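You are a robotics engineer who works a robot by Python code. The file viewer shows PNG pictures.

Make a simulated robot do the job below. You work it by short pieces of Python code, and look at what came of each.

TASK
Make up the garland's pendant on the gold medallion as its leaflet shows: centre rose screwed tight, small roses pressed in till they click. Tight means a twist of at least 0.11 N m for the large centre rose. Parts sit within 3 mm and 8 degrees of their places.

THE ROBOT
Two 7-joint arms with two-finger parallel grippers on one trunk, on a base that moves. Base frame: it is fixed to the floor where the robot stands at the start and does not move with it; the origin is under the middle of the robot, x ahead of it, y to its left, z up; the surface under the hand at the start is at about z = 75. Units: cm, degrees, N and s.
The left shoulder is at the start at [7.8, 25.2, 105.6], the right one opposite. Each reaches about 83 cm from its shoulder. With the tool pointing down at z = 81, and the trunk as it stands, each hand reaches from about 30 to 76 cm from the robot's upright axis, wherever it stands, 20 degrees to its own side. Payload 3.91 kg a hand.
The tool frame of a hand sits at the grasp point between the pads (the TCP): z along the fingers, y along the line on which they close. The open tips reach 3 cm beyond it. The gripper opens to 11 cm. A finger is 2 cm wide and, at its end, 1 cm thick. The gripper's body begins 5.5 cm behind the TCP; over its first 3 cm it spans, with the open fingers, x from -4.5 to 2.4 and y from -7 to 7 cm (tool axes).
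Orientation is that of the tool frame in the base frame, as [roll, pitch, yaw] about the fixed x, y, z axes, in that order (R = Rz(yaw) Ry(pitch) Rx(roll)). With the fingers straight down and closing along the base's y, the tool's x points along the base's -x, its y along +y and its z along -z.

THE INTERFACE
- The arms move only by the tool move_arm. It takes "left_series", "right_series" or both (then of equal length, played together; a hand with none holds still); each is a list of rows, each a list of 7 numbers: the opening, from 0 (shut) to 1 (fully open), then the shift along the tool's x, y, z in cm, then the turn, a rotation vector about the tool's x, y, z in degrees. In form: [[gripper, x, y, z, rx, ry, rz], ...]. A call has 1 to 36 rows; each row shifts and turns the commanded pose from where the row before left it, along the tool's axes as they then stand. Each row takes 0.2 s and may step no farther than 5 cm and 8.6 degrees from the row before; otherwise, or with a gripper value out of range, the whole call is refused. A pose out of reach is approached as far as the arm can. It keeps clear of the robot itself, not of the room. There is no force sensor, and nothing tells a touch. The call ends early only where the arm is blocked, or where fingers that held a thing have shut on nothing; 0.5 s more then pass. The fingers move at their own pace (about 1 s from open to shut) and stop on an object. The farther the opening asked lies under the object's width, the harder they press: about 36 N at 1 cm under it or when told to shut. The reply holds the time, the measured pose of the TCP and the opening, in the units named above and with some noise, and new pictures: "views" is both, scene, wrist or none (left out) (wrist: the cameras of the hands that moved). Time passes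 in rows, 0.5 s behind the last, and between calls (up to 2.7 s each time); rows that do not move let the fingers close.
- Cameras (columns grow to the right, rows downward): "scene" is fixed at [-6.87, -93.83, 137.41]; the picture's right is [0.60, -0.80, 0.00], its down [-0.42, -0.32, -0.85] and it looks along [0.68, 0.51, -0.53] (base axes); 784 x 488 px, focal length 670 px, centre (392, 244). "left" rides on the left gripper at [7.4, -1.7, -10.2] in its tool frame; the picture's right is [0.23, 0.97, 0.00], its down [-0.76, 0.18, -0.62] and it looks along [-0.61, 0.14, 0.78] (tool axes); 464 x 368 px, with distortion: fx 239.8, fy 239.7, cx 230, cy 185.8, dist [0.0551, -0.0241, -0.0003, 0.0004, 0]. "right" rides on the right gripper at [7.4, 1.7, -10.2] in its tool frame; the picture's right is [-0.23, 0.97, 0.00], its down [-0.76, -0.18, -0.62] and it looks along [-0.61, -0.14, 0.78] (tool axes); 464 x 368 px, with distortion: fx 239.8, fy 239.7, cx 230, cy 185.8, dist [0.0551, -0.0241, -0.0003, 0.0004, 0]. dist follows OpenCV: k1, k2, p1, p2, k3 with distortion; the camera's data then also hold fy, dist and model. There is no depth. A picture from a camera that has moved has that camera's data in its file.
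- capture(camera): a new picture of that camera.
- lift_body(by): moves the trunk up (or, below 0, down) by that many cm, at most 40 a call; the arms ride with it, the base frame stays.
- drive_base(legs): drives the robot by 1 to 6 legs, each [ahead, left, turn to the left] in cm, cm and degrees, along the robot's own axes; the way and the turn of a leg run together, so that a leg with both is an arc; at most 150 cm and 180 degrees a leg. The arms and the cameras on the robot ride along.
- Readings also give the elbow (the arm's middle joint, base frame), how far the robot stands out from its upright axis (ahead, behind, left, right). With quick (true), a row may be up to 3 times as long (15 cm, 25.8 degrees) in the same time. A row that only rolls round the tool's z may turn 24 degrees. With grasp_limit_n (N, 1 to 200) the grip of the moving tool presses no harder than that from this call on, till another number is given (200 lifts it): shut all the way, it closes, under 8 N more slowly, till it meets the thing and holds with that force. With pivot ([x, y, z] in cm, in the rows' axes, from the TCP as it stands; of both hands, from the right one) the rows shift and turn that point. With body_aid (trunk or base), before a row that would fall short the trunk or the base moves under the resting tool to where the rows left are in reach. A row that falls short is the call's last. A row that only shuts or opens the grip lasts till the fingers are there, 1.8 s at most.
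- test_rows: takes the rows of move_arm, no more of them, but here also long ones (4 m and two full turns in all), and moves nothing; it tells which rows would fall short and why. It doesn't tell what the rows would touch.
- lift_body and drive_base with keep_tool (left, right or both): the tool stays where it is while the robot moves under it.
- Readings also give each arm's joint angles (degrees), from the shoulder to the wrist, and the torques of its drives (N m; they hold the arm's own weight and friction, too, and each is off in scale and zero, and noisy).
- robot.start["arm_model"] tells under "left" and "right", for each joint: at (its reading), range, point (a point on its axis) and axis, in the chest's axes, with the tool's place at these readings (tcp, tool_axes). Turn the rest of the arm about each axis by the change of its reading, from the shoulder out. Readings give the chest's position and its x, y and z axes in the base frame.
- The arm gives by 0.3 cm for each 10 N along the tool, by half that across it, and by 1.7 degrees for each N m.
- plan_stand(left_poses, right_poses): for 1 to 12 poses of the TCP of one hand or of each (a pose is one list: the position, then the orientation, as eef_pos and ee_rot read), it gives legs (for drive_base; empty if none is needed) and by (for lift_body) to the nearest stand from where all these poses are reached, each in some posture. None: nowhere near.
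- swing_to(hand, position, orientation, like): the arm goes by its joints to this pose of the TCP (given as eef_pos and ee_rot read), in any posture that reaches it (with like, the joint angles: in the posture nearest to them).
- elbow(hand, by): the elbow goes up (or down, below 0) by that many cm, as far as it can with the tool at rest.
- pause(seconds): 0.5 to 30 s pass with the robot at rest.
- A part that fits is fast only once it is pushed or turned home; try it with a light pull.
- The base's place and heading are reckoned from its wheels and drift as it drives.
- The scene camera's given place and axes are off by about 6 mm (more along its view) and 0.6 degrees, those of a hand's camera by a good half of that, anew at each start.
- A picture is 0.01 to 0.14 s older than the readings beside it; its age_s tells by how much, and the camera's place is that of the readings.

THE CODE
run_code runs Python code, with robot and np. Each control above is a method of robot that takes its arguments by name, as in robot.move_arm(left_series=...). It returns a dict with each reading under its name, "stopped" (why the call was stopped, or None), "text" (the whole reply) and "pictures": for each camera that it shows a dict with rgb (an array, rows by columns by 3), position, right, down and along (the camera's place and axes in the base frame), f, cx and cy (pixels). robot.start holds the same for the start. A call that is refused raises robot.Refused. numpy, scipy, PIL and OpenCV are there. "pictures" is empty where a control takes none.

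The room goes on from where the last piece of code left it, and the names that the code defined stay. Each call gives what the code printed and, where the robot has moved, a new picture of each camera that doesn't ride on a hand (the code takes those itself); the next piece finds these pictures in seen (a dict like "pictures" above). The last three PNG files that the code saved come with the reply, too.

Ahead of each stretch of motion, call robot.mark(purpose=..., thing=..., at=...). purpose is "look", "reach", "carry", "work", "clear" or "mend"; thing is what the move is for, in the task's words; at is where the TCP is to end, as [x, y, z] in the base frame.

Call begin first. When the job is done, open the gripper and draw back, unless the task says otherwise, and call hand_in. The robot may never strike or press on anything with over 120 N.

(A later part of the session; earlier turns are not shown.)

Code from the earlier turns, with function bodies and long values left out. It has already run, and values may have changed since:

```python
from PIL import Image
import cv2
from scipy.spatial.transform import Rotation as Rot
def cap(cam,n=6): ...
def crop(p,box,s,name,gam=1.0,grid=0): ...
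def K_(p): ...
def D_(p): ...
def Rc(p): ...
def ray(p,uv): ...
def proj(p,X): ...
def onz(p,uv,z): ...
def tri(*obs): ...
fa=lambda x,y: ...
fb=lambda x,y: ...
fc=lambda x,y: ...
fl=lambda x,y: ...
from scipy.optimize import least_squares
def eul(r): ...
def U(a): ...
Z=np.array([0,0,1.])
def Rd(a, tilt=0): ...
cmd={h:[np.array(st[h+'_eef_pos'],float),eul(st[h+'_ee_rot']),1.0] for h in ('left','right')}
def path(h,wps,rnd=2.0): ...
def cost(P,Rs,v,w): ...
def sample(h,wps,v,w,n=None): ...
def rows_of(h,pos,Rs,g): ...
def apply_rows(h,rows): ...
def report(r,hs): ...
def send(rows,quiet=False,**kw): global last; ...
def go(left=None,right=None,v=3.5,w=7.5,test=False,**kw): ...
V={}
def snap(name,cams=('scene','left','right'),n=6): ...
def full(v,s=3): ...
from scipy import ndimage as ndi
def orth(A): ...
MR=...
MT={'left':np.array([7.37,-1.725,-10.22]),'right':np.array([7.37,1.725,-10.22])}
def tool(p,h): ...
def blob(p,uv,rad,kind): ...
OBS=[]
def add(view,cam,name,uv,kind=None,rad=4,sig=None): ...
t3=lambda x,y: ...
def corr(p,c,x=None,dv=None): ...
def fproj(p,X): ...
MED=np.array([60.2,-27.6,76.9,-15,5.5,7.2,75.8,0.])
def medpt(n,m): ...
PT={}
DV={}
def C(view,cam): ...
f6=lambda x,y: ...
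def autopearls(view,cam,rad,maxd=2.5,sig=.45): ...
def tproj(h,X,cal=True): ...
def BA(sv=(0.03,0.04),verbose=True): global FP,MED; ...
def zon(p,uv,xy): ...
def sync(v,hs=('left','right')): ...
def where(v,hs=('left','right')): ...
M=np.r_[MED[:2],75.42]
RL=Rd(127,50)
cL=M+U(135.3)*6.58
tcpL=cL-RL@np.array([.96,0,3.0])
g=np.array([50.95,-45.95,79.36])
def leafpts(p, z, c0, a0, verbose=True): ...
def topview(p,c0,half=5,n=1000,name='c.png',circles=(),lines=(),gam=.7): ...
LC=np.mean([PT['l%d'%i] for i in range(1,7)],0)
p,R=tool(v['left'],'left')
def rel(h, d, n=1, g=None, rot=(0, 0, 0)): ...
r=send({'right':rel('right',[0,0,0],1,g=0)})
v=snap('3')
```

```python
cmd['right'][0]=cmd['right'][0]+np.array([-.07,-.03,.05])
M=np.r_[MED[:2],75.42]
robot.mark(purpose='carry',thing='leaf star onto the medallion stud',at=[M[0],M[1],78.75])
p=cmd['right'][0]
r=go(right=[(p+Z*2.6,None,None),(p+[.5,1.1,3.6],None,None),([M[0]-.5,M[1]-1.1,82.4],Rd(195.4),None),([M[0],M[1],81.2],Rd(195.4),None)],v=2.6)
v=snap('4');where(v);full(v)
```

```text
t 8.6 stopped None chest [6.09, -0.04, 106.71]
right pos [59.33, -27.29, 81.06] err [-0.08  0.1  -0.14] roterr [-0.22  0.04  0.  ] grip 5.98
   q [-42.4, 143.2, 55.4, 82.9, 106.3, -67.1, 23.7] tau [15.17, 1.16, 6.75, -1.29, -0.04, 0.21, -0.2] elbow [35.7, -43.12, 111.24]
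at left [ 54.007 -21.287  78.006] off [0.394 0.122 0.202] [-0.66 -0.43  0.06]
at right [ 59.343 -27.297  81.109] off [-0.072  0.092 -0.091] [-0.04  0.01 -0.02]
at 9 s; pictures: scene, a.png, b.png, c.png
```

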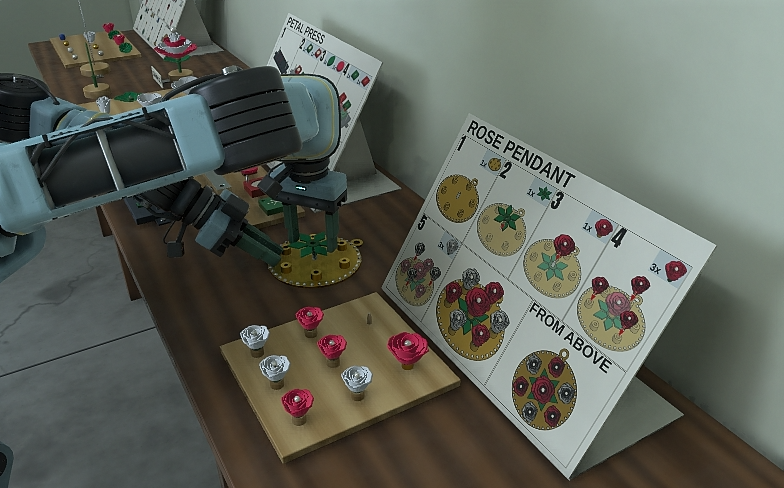

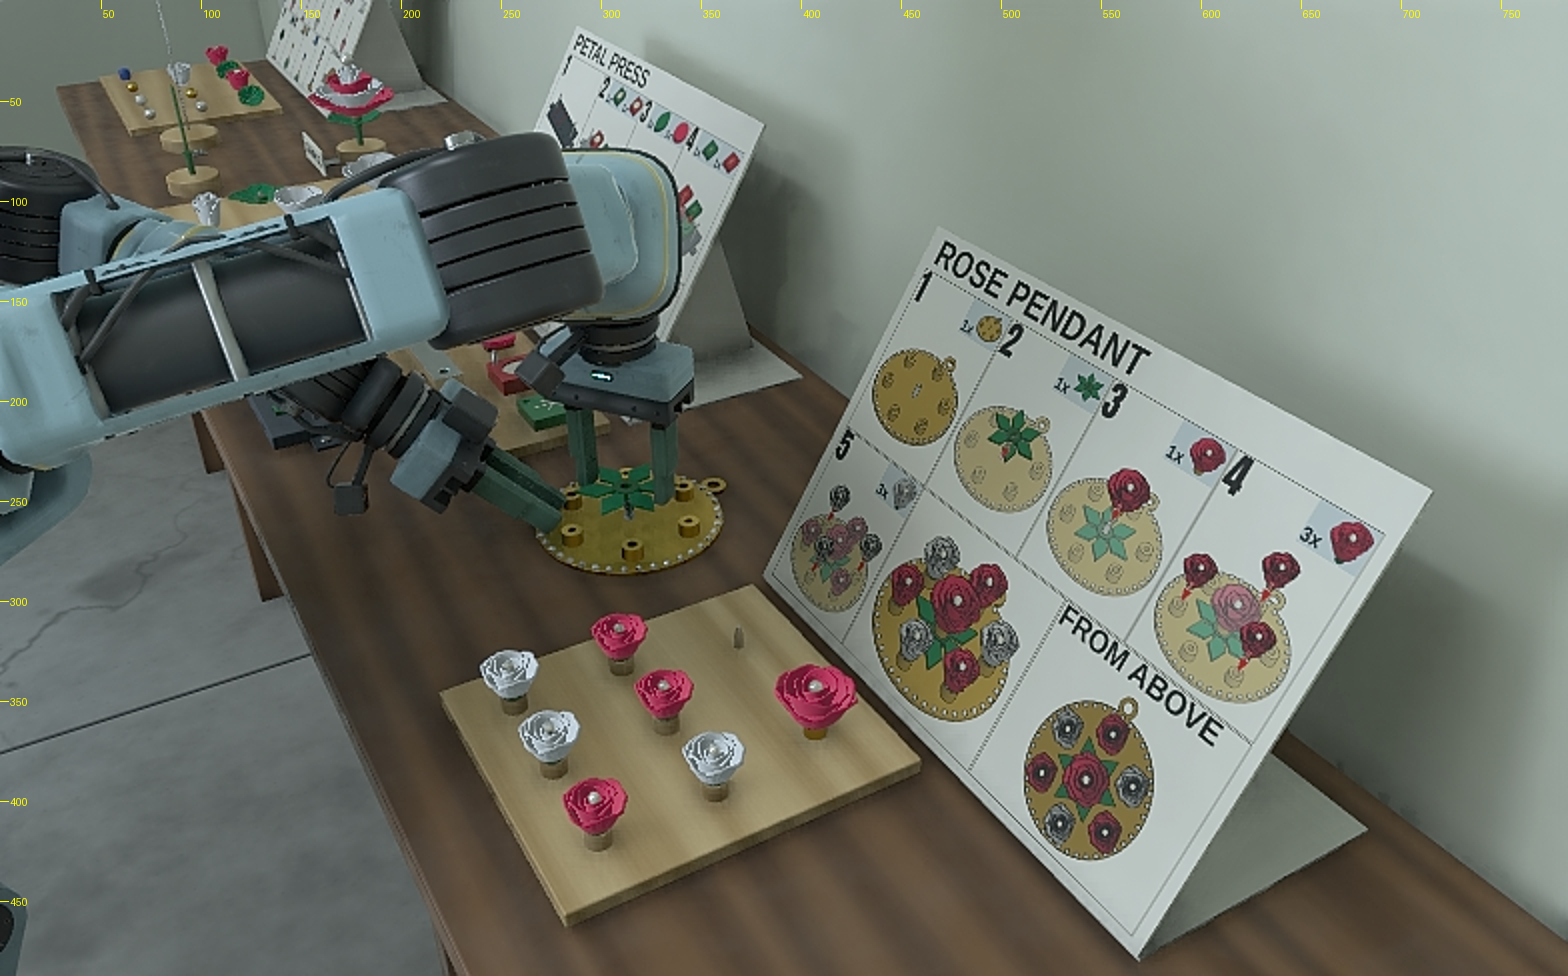

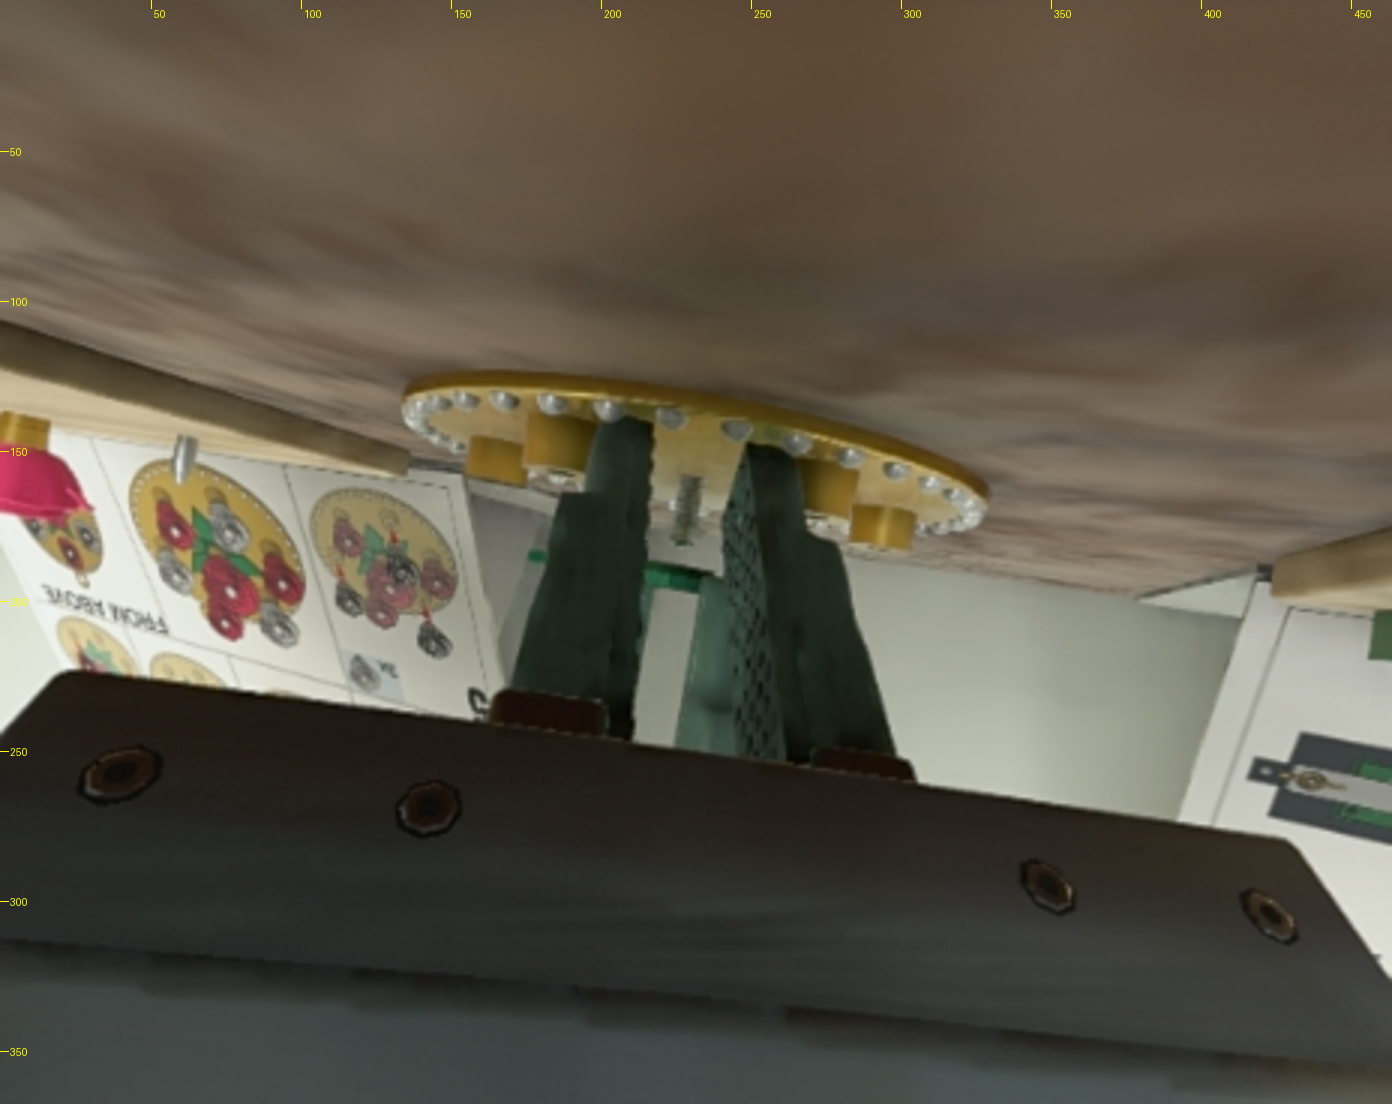

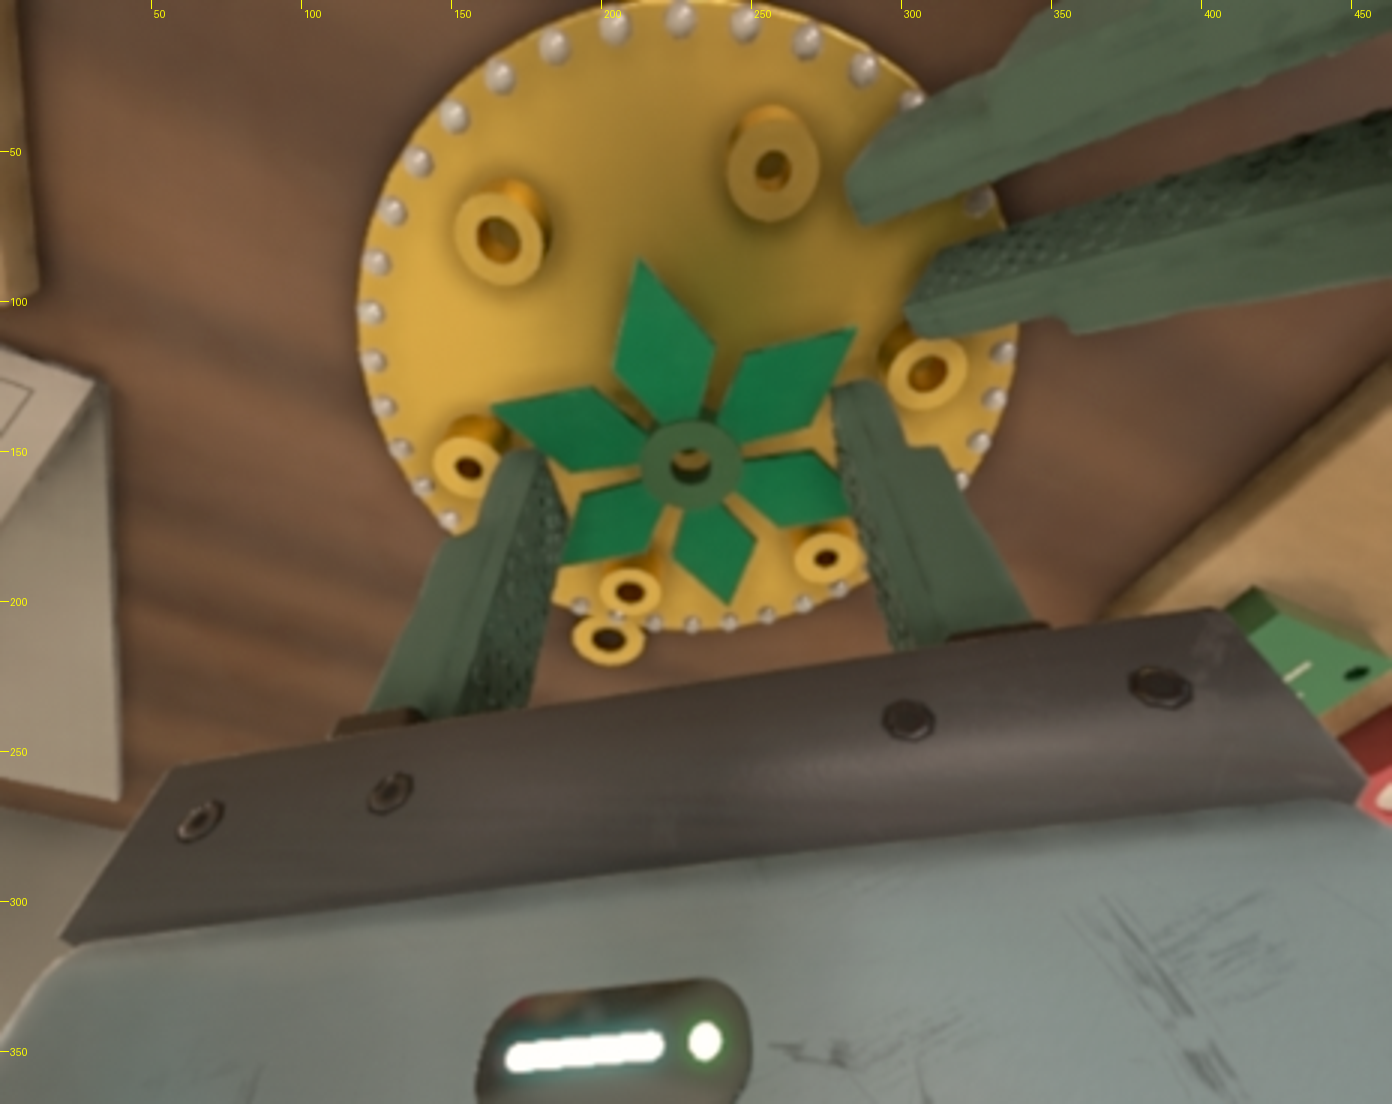

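```python
def pnp(view,cam,sr=.12,st_=.3):
    g=[o for o in OBS if o[:2]==(view,cam) and (o[2][0] in 'sp' or o[2] in PT)]
    X=np.array([medpt(o[2],MED) if o[2][0] in 'sp' else PT[o[2]] for o in g]);uv=np.array([o[3] for o in g]);sg=np.array([o[4] for o in g])[:,None]
    f=lambda d:np.r_[((fproj(corr(V[view][cam],cam,dv=d),X)-uv)/sg).ravel(),d[:3]/st_,d[3:]/sr]
    s=least_squares(f,np.zeros(6),loss='soft_l1',f_scale=1.5);DV[(view,cam)]=s.x
    e=fproj(C(view,cam),X)-uv
    print('pnp',view,cam,len(g),'rms',np.sqrt((e**2).mean()).round(2),'shift',(Rc(V[view][cam])@s.x[:3]).round(3),'rot',s.x[3:].round(2),[(o[2],x.round(1).tolist()) for o,x in zip(g,e) if abs(x).max()>1])
for k,uv in dict(s3=(773,169),s4=(499,240),s2=(928,374),s5=(469,468),s0=(630,593),s1=(826,558)).items(): add('4','right',k,t3(*uv),sig=.35)
pnp('4','right');autopearls('4','right',8,2);pnp('4','right')
def rigid(p,model,uv,x0,tiltsig=1.):
    f=lambda x:np.r_[(fproj(p,Rot.from_euler('zxy',x[3:],degrees=True).apply(model)+x[:3])-uv).ravel()/.5,x[4:]/tiltsig]
    s=least_squares(f,x0);return s.x,np.sqrt(np.mean(s.fun**2))*.5,np.sqrt(np.diag(np.linalg.inv(s.jac.T@s.jac)))
rt=np.mean([np.linalg.norm((PT['l%d'%i]-LC)[:2]) for i in range(1,7)]);print(rt)
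model=np.array([U(120+60*i)*rt for i in range(6)])
x,e,sd=rigid(C('4','right'),model,np.array([t3(*u) for u in[(859,325),(639,255),(490,405),(561,567),(728,606)]]+[t3(873,511)]),np.r_[M[:2],78.4,15,0,0]);print(x,e,sd)
topview(C('4','right'),[M[0],M[1],x[2]],half=5,circles=(.45,1.1,4.25),lines=np.arange(15.4,360,60))
topview(C('4','right'),[M[0],M[1],MED[2]],half=8,circles=(5.5,),lines=np.arange(MED[3],345,60),name='a.png')
crop(v['left'],(190,150,270,210),14,'b.png',.6,10)
```

```text
pnp 4 right 6 rms 0.17 shift [ 0.063 -0.008 -0.035] rot [ 0.02 -0.01  0.02] []
4 right [1, 2, 3, 5, 6, 11, 12, 13, 19, 20, 23, 24, 25, 26, 27, 28, 29, 30, 31, 32, 33, 34, 35, 39]
pnp 4 right 30 rms 0.25 shift [ 0.081  0.025 -0.1  ] rot [-0.02 -0.17  0.08] []
4.282326170857096
[ 59.352 -27.307  78.285  15.054  -0.006  -0.491] 0.20294737599519505 [0.027 0.013 0.051 0.215 0.516 0.517]
at 9 s; pictures: c.png, a.png, b.png
```

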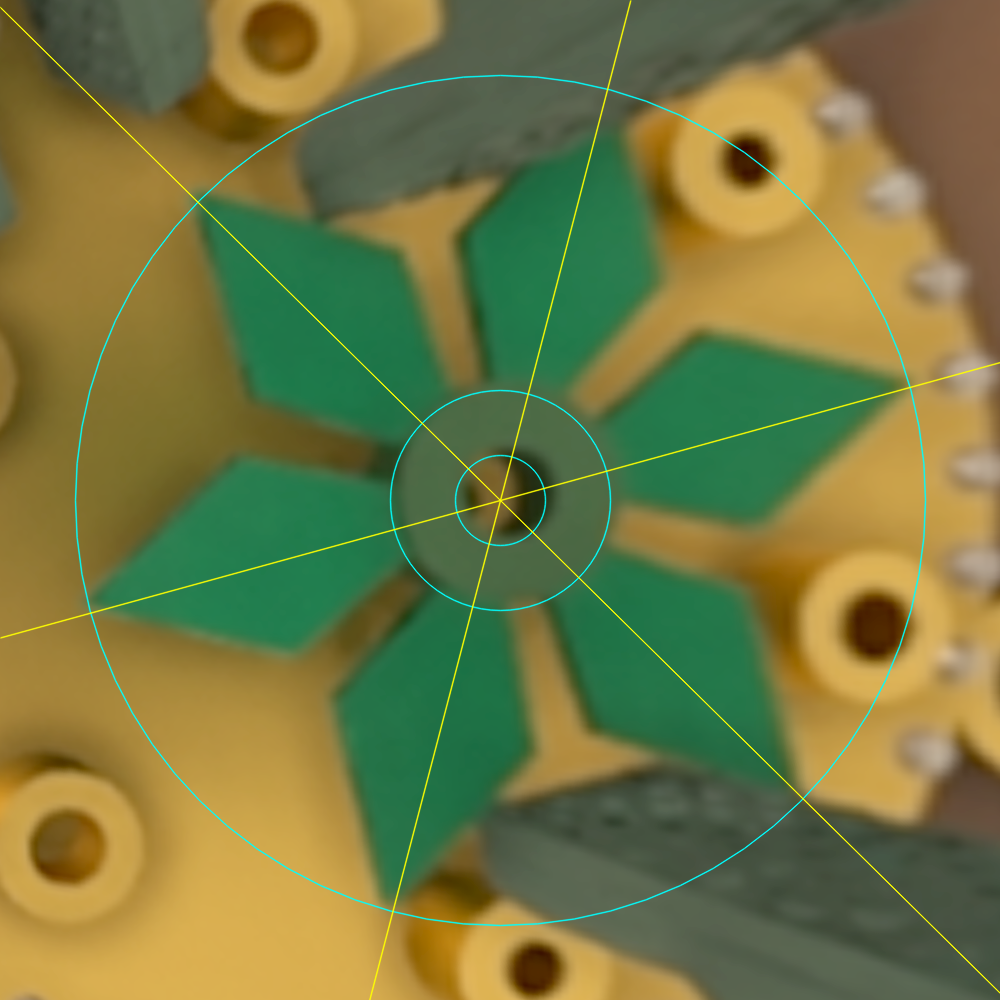

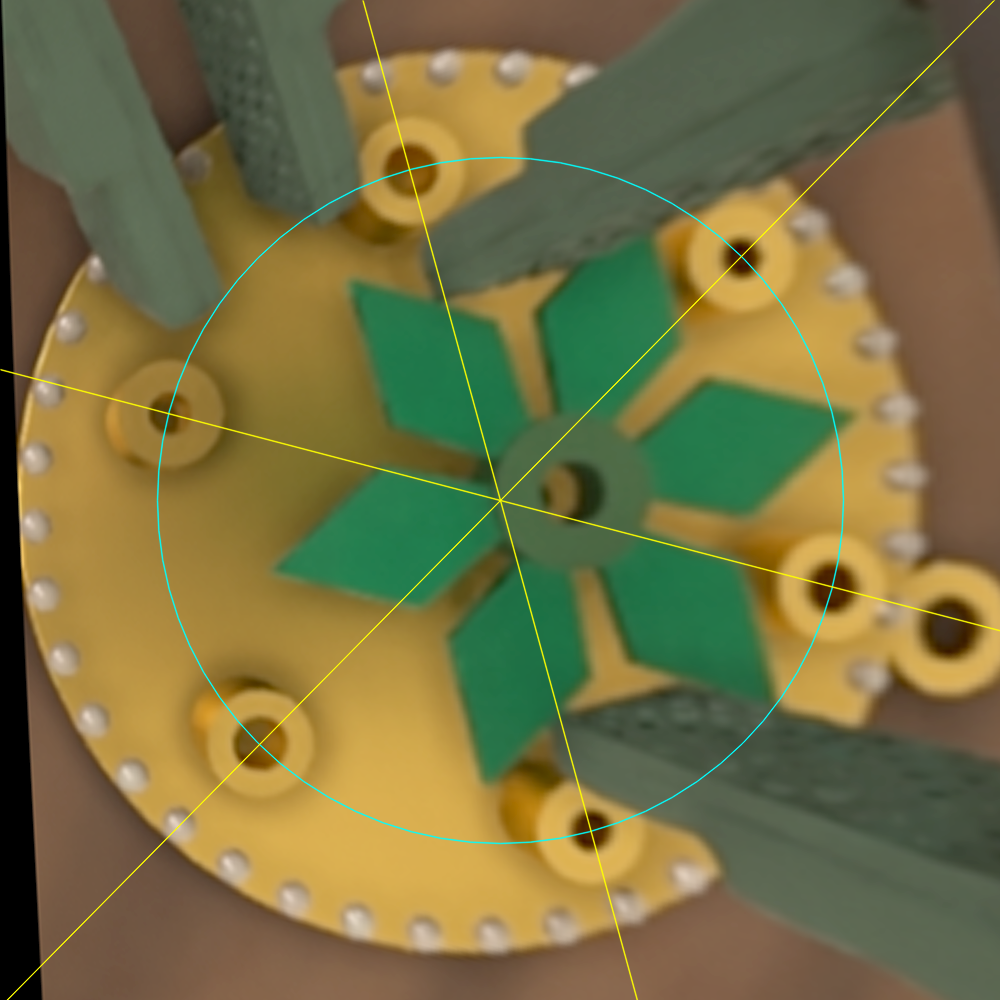

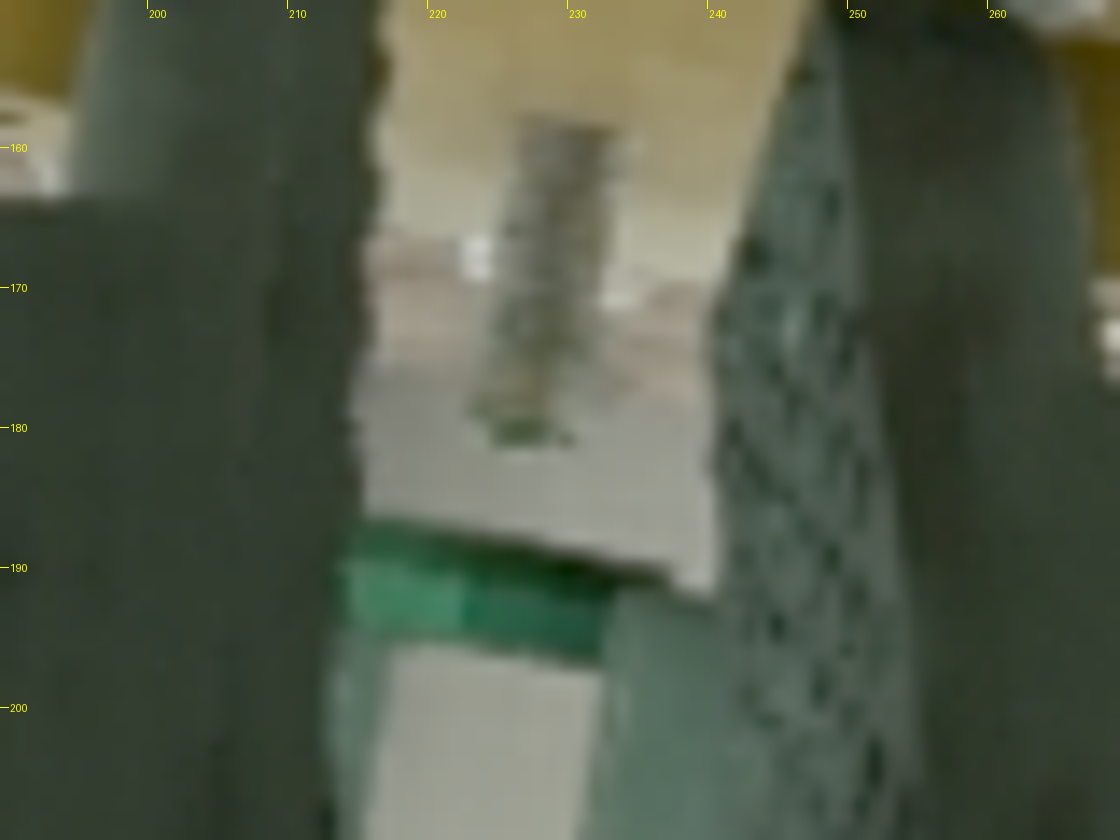

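```python
def seq(h,steps):
    # steps: (base shift, n, grip or None, tool turn)
    keep=[np.copy(x) for x in cmd[h]];rows=[]
    for s in steps:
        rr=rel(h,*s);apply_rows(h,rr);rows+=rr
    cmd[h]=[keep[0],keep[1],float(keep[2])];return rows
r=send({'right':seq('right',[([.07,-.07,-.3],1),([0,0,-.95],3)])})
v=snap('5');where(v)
crop(v['left'],(190,150,270,210),10,'b.png',.6,10)
crop(v['right'],(120,50,360,230),5,'c.png',0.7,20)
```

```text
t 9.6 stopped None chest [6.09, -0.04, 106.71]
right pos [59.39, -27.6, 79.82] err [-0.09 -0.14 -0.13] roterr [-0.12  0.07  0.  ] grip 5.98
   q [-43.7, 143.6, 55.0, 82.1, 106.0, -65.9, 23.4] tau [15.17, 2.72, 6.83, -1.23, -0.25, 0.13, -0.02] elbow [35.83, -43.02, 110.87]
at left [ 53.996 -21.288  78.006] off [0.383 0.121 0.202] [-0.66 -0.42  0.06]
at right [ 59.607 -27.42   79.878] off [ 0.123  0.039 -0.072] [-0.03  0.09  0.09]
at 10 s; pictures: scene, b.png, c.png
```

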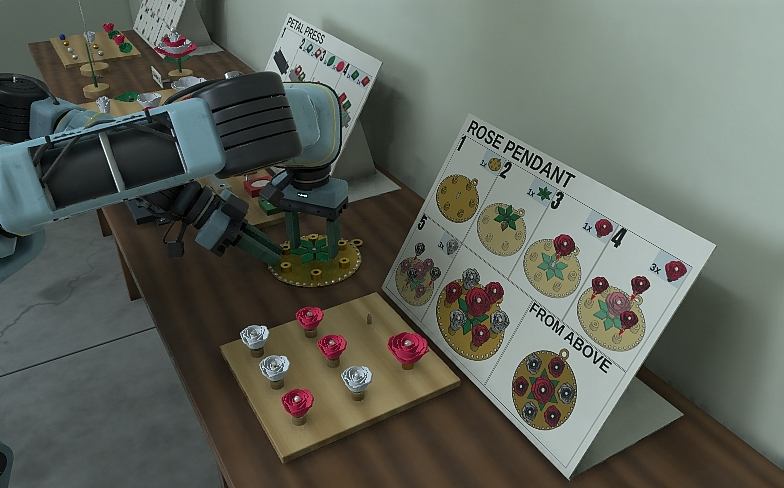

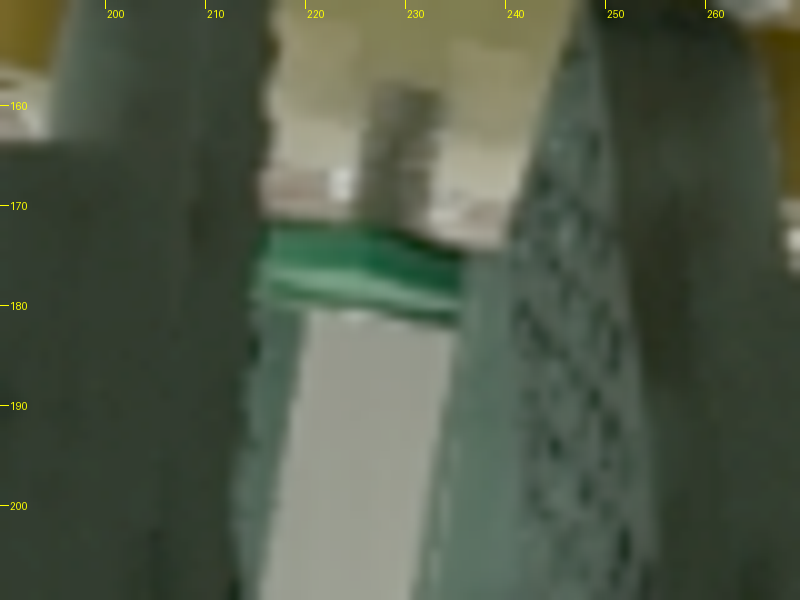

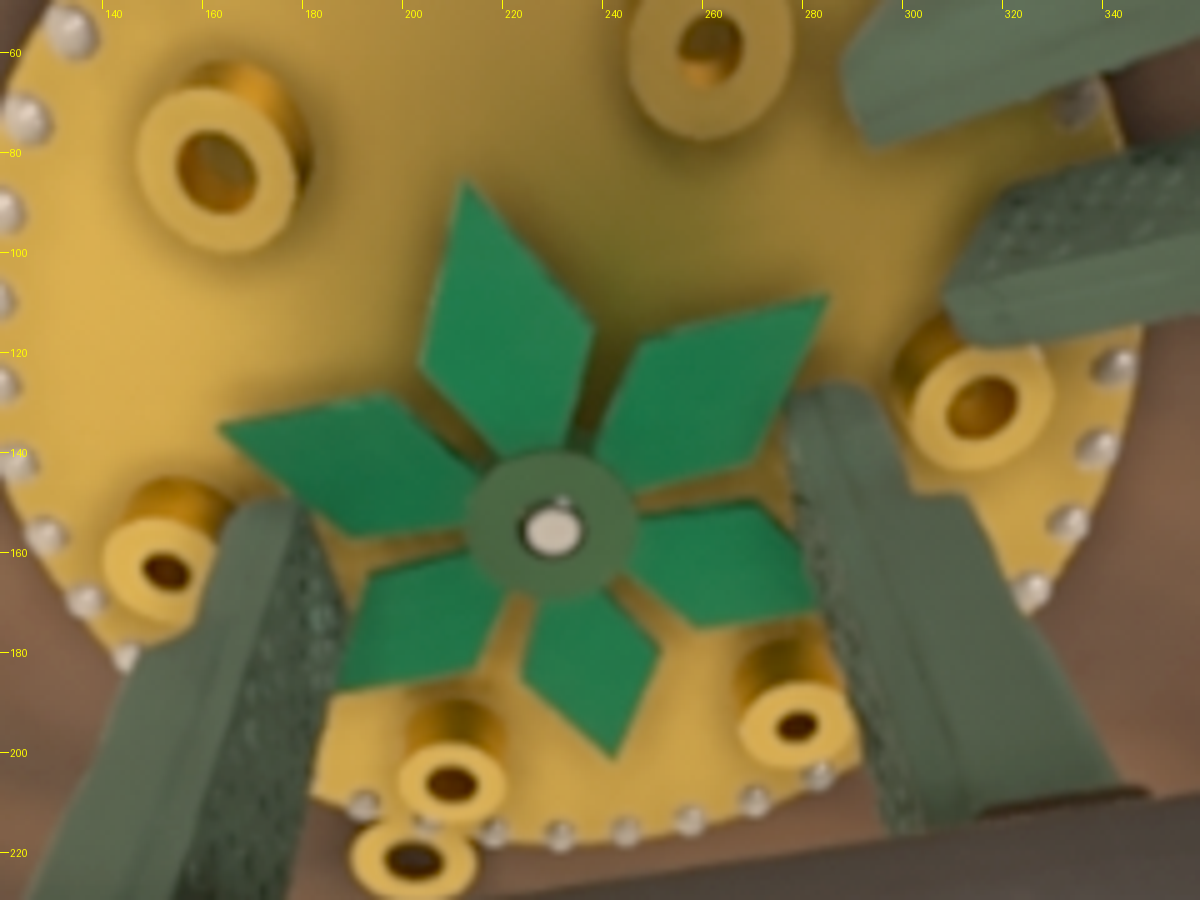

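```python
r=send({'right':seq('right',[([0,0,-1.0],2),([0,0,-.25],1)])},quiet=True)
robot.mark(purpose='clear',thing='leaf star',at=[M[0],M[1],84])
r=send({'right':seq('right',[([0,0,0],1,.61)])})
v=snap('6');where(v)
crop(v['left'],(0,110,300,210),5,'b.png',.6,10)
crop(v['right'],(80,0,400,240),4,'c.png',0.7,20)
# profile of the big rose from the left camera
q=C('4','left');B=PT['big']
for uv in [(50,421),(46,449),(66,462),(95,511),(58,523),(0,515)]:
    X=zon(q,t3(*uv),B[:2]);print(uv,np.linalg.norm(X[:2]-B[:2]).round(2),X[2].round(2))
topview(C('1','right'),[B[0],B[1],80.2],half=4,n=800,circles=(2.3,2.6),lines=range(0,360,45),name='a.png',gam=1.5)
```

```text
t 11.1 stopped None chest [6.08, -0.04, 106.71]
right pos [59.5, -27.39, 78.81] err [0.02 0.07 0.11] roterr [-0.22  0.04  0.  ] grip 6.7
   q [-44.8, 143.9, 54.6, 81.8, 105.5, -64.6, 23.5] tau [15.1, 1.31, 7.35, -1.38, -0.18, 0.06, -0.12] elbow [36.06, -42.54, 110.16]
at left [ 53.995 -21.289  78.005] off [0.382 0.12  0.201] [-0.66 -0.42  0.05]
at right [ 59.265 -27.393  78.744] off [-0.219  0.066  0.044] [-0.06  0.05  0.02]
(50, 421) 0.95 76.12
(46, 449) 1.0 77.35
(66, 462) 1.72 77.75
(95, 511) 3.0 79.71
(58, 523) 1.87 80.48
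(0, 515) 0.01 80.48
at 11 s; pictures: scene, b.png, c.png, a.png
```

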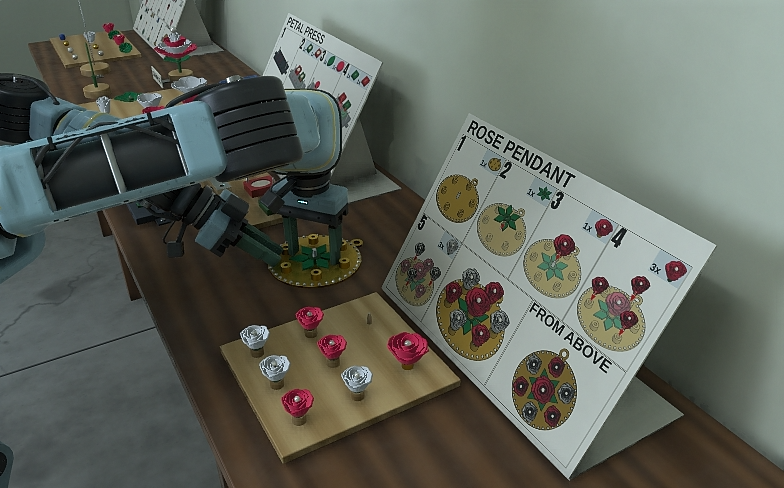

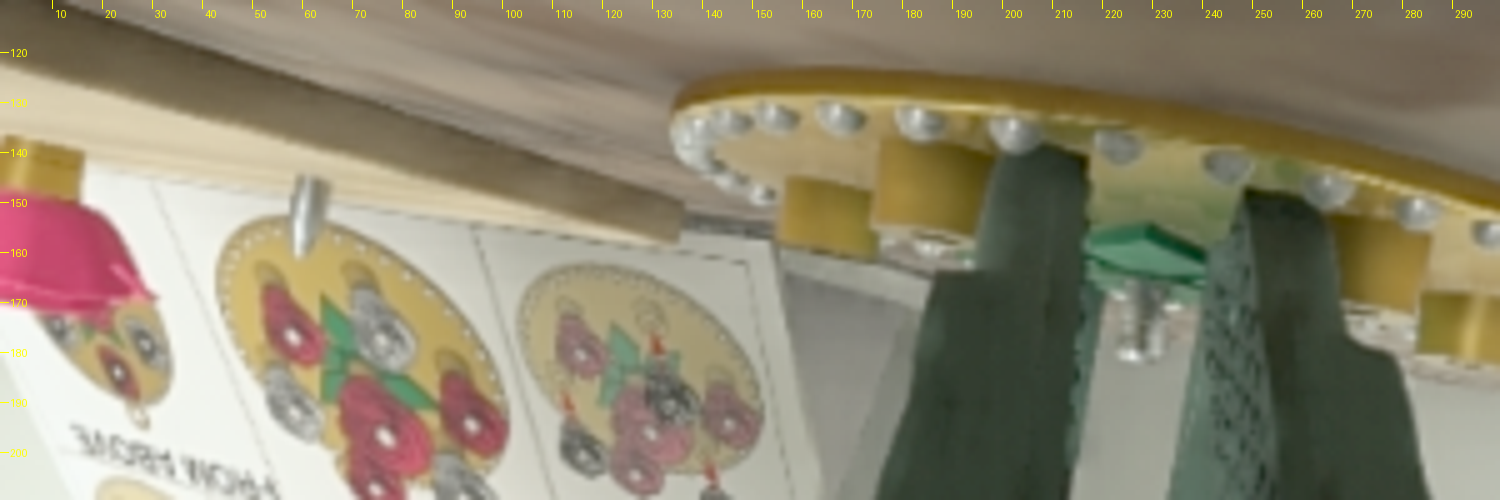

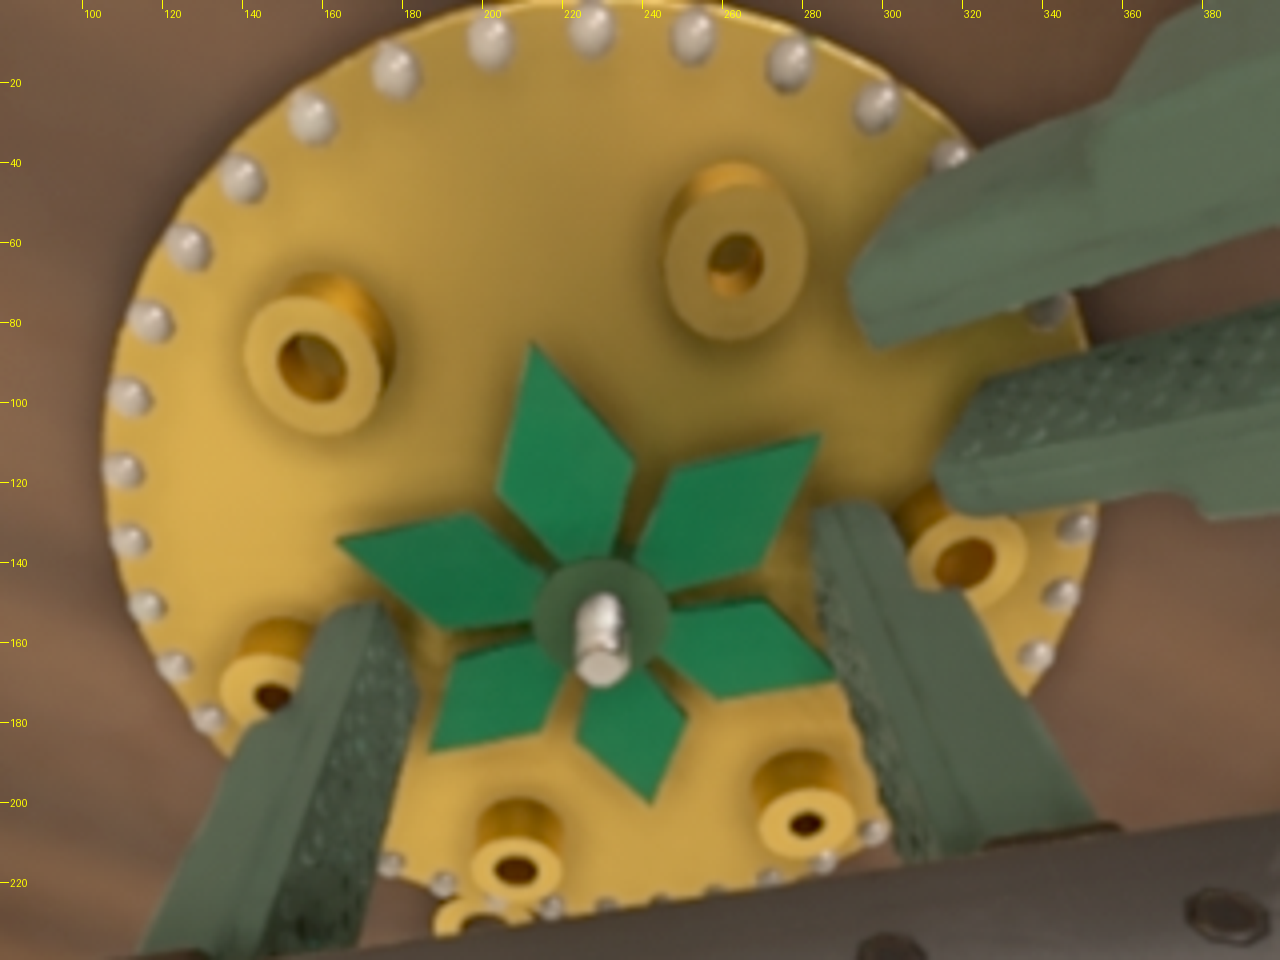

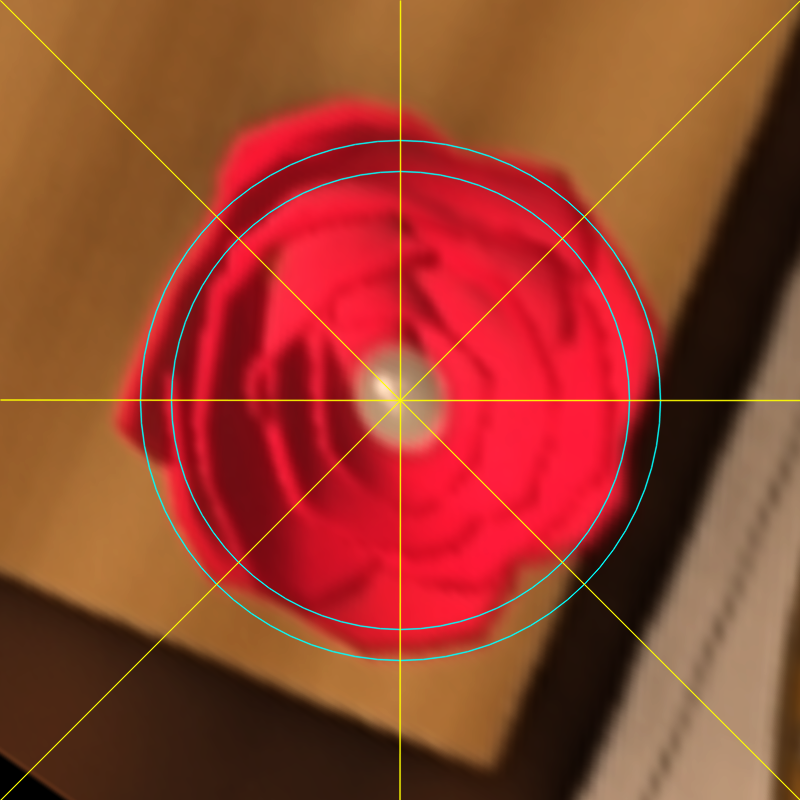

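```python
def samp(p,X,ch=None):
    a=p['rgb'].astype(np.float32);g=(a[...,0]+a[...,1])/2 if ch is None else ch(a)
    uv=fproj(p,X.reshape(-1,3))-.5
    return ndi.map_coordinates(g,[uv[:,1],uv[:,0]],order=1,mode='constant',cval=np.nan).reshape(X.shape[:-1])
ANG=np.array([U(a) for a in np.arange(0,360,15)])
def findhole(q,c,rh,rng=.35):
    c=np.array(c,float)
    for rg,n in((rng,15),(.06,13)):
        d=np.linspace(-rg,rg,n);G=np.stack(np.meshgrid(d,d,[0]),-1).reshape(-1,1,3)+c
        o=samp(q,G+ANG*(rh+.06));i=samp(q,G+ANG*(rh-.06));dd=(o-i)/(o+i+1)
        sc_=np.nan_to_num((np.sign(dd)*np.sqrt(abs(dd))).mean(1),nan=-1);k=sc_.argmax();c=G[k,0]
    ring=samp(q,c+ANG*(rh+.15),lambda a:(a[...,0]-a[...,2])/(a[...,0]+1));rg_=samp(q,c+ANG*(rh+.15),lambda a:a[...,1]/(a[...,0]+1))
    ok=(dd[k]>0.0).mean()>.85 and sc_[k]>.2 and ring.min()>.35 and rg_.min()>.6 and rg_.max()<1
    return c,ok
def autoholes(view,cam,rng=.35):
    q=C(view,cam);got=[]
    for i in range(6):
        c,ok=findhole(q,medpt('s%d'%i,MED),.42 if i%2==0 else .32,rng)
        if ok: add(view,cam,'s%d'%i,fproj(q,c)[0],sig=.22);got.append(i)
    print('holes',got)
def locate(view,cam='right',pearls=True):
    autoholes(view,cam)
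    if pearls: autopearls(view,cam,8,4.5,sig=.6)
    pnp(view,cam)
    if pearls:
        OBS[:]=[o for o in OBS if not(o[:2]==(view,cam) and o[2][0]=='p')]
        autopearls(view,cam,8,1.2,sig=.5);pnp(view,cam)
def truetool(view,h='right'):
    q=C(view,h);t=tproj(h,None);R=Rc(q)@Rc(t).T;return q['position']-R@t['position'],R
for k in '456': locate(k)
BA(sv=(.08,.07),verbose=False)
for k in '12456':
    p,R=truetool(k);c=V[k]['cmd']['right'];print(k,p,p-c[0],Rot.from_matrix(R@c[1].T).as_rotvec(degrees=True))
print({k:PT[k].round(2) for k in('big','r1','r2','r3','w1','w2')})
```

```text
holes [0, 1, 2, 3, 4, 5]
4 right [1, 2, 3, 5, 6, 11, 12, 13, 19, 20, 24, 25, 26, 27, 28, 29, 30, 31, 32, 33, 34, 35, 39]
pnp 4 right 30 rms 0.34 shift [ 0.045  0.007 -0.092] rot [-0.08 -0.1   0.05] [('p19', [-0.3, 1.4])]
4 right [1, 2, 3, 5, 6, 11, 12, 13, 20, 24, 25, 26, 27, 28, 29, 30, 31, 32, 33, 34, 35, 39]
pnp 4 right 28 rms 0.28 shift [ 0.045  0.004 -0.088] rot [-0.07 -0.09  0.05] []
holes [0, 1, 2, 3, 4, 5]
5 right [4, 11, 12, 13, 19, 20, 24, 25, 26, 27, 28, 29, 30, 31, 32, 33, 34, 35]
pnp 5 right 24 rms 0.42 shift [-0.101  0.009 -0.119] rot [-0.09 -0.09  0.17] [('p13', [-0.9, 1.4]), ('p19', [-0.2, 1.3])]
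5 right [4, 11, 12, 20, 24, 25, 26, 27, 28, 29, 30, 31, 32, 33, 34, 35]
pnp 5 right 22 rms 0.31 shift [-0.104  0.009 -0.115] rot [-0.09 -0.08  0.15] []
holes [0, 1, 3, 4]
6 right [7, 12, 23, 24, 25, 26, 27, 28, 29, 30, 31, 32, 33, 34]
pnp 6 right 18 rms 0.43 shift [ 0.191 -0.002 -0.12 ] rot [-0.07 -0.05  0.15] [('p23', [0.5, -1.3])]
6 right [7, 11, 12, 23, 24, 25, 26, 27, 28, 29, 30, 31, 32, 33, 34]
pnp 6 right 19 rms 0.26 shift [ 0.198 -0.005 -0.146] rot [-0.11 -0.07  0.17] []
scene [ 0.235  0.56  -0.744 -0.278 -0.485 -0.306] +- [0.241 0.246 0.307 0.131 0.123 0.166]
left [ 0.035 -0.465  0.415  0.507 -0.101  0.319] +- [0.036 0.062 0.079 0.125 0.113 0.089]
right [-0.04  -0.123 -0.583  0.032  0.13  -0.267] +- [0.029 0.055 0.079 0.08  0.081 0.088]
MED [ 59.415 -27.372  76.53  -14.589   5.487   7.474  75.544  -0.021] +- [0.053 0.038 0.074 0.102 0.014 0.018 0.073 0.05 ] FP [0.104 0.951 2.975]
('0', 'left') 21 rms 0.18 [-0.01 -0.02 -0.01 -0.   -0.   -0.01] []
('0', 'right') 16 rms 0.17 [ 0.01 -0.04 -0.01  0.02  0.01 -0.  ] []
('0', 'scene') 22 rms 0.14 [ 0. -0. -0. -0.  0. -0.] []
('1', 'left') 20 rms 0.27 [ 0.01 -0.02  0.04  0.03 -0.01  0.04] []
('1', 'right') 26 rms 0.23 [ 0.   -0.01 -0.15 -0.01  0.08 -0.02] []
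('2', 'left') 5 rms 0.3 [-0.02 -0.    0.05 -0.   -0.01  0.01] []
('2', 'right') 13 rms 0.24 [ 0.07  0.04 -0.02 -0.01 -0.   -0.02] []
('4', 'right') 28 rms 0.22 [-0.    0.01  0.02  0.01 -0.01 -0.03] []
('5', 'right') 22 rms 0.27 [ 0.02 -0.11 -0.05  0.02 -0.02  0.05] [('s3', [-0.2, 0.6])]
('6', 'right') 19 rms 0.23 [-0.01  0.1   0.16 -0.02 -0.02  0.04] []
fingers [-0.4  0.9  0.2 -0.4  0.  -0.5 -0.1 -0.8 -0.1  2.2  0.6 -0.4  0.4 -0.1  0.5 -0.4 -0.4  0.8 -0.5 -1.1 -0.3  1.  -0.3  0.2 -0.1 -0.4  0.1 -0. ]
1 [ 50.343 -45.826  87.273] [ 0.043  0.174 -0.027] [ 0.057 -0.029  0.036]
2 [ 50.805 -45.929  79.334] [-0.145  0.021 -0.026] [0.114 0.053 0.144]
4 [ 59.366 -27.302  81.102] [-0.049  0.087 -0.098] [-0.068  0.01  -0.005]
5 [ 59.487 -27.413  79.845] [ 0.003  0.046 -0.105] [-0.019  0.105  0.041]
6 [ 59.449 -27.399  78.688] [-0.035  0.06  -0.012] [-0.049  0.023 -0.024]
{'big': array([ 46.96, -55.65,  80.19]), 'r1': array([ 31.3 , -50.91,  79.8 ]), 'r2': array([ 41.35, -47.47,  79.84]), 'r3': array([ 44.01, -40.99,  79.84]), 'w1': array([ 33.95, -44.44,  79.84]), 'w2': array([ 36.58, -37.88,  79.76])}
at 11 s; pictures: none, as the robot has not moved
```

```python
cmd['right'][0]=cmd['right'][0]+np.array([-.04,.06,-.06])
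M=np.r_[MED[:2],75.43];B=PT['big'].copy()
g=np.array([B[0],B[1],81.2]);p=cmd['right'][0]
robot.mark(purpose='reach',thing='large centre rose',at=g.tolist())
W=[(p+Z*2.2,None,None),(p+[-1,-2.2,5.5],Rd(205),.64),(g+[1,2.2,5.2],Rd(275),.68),(g+Z*3,Rd(283),.68),(g,Rd(288),.68)]
go(right=W,test=True,v=3,w=8)
r=go(right=W,v=3,w=8)
def cam_from(p,h,pos,R):
    p=dict(p);p['position']=pos+R@MT[h];p['right'],p['down'],p['along']=(R@MR[h]).T;return p
_snap=snap
def snap(name,cams=('scene','left','right'),n=6):
    v=_snap(name,cams,n);v['raw']=v['right'];where(v,('right',))
    v['right']=cam_from(v['right'],'right',*cmd['right'][:2]);return v
v=snap('7');full(v)
```

```text
15 every row is in reach
t 14.5 stopped None chest [6.06, 0.02, 106.68]
right pos [46.97, -55.84, 81.2] err [ 0.01 -0.19  0.  ] roterr [0.13 0.25 0.1 ] grip 7.6
   q [-31.4, 102.7, 49.1, 88.5, 96.3, -74.9, -99.7] tau [8.37, 8.89, 8.18, -0.16, -0.22, 0.14, -0.06] elbow [17.4, -57.18, 107.98]
at right [ 47.172 -55.672  81.169] off [ 0.213 -0.026 -0.031] [0.21 0.2  0.11]
at 14 s; pictures: scene, a.png, b.png, c.png
```

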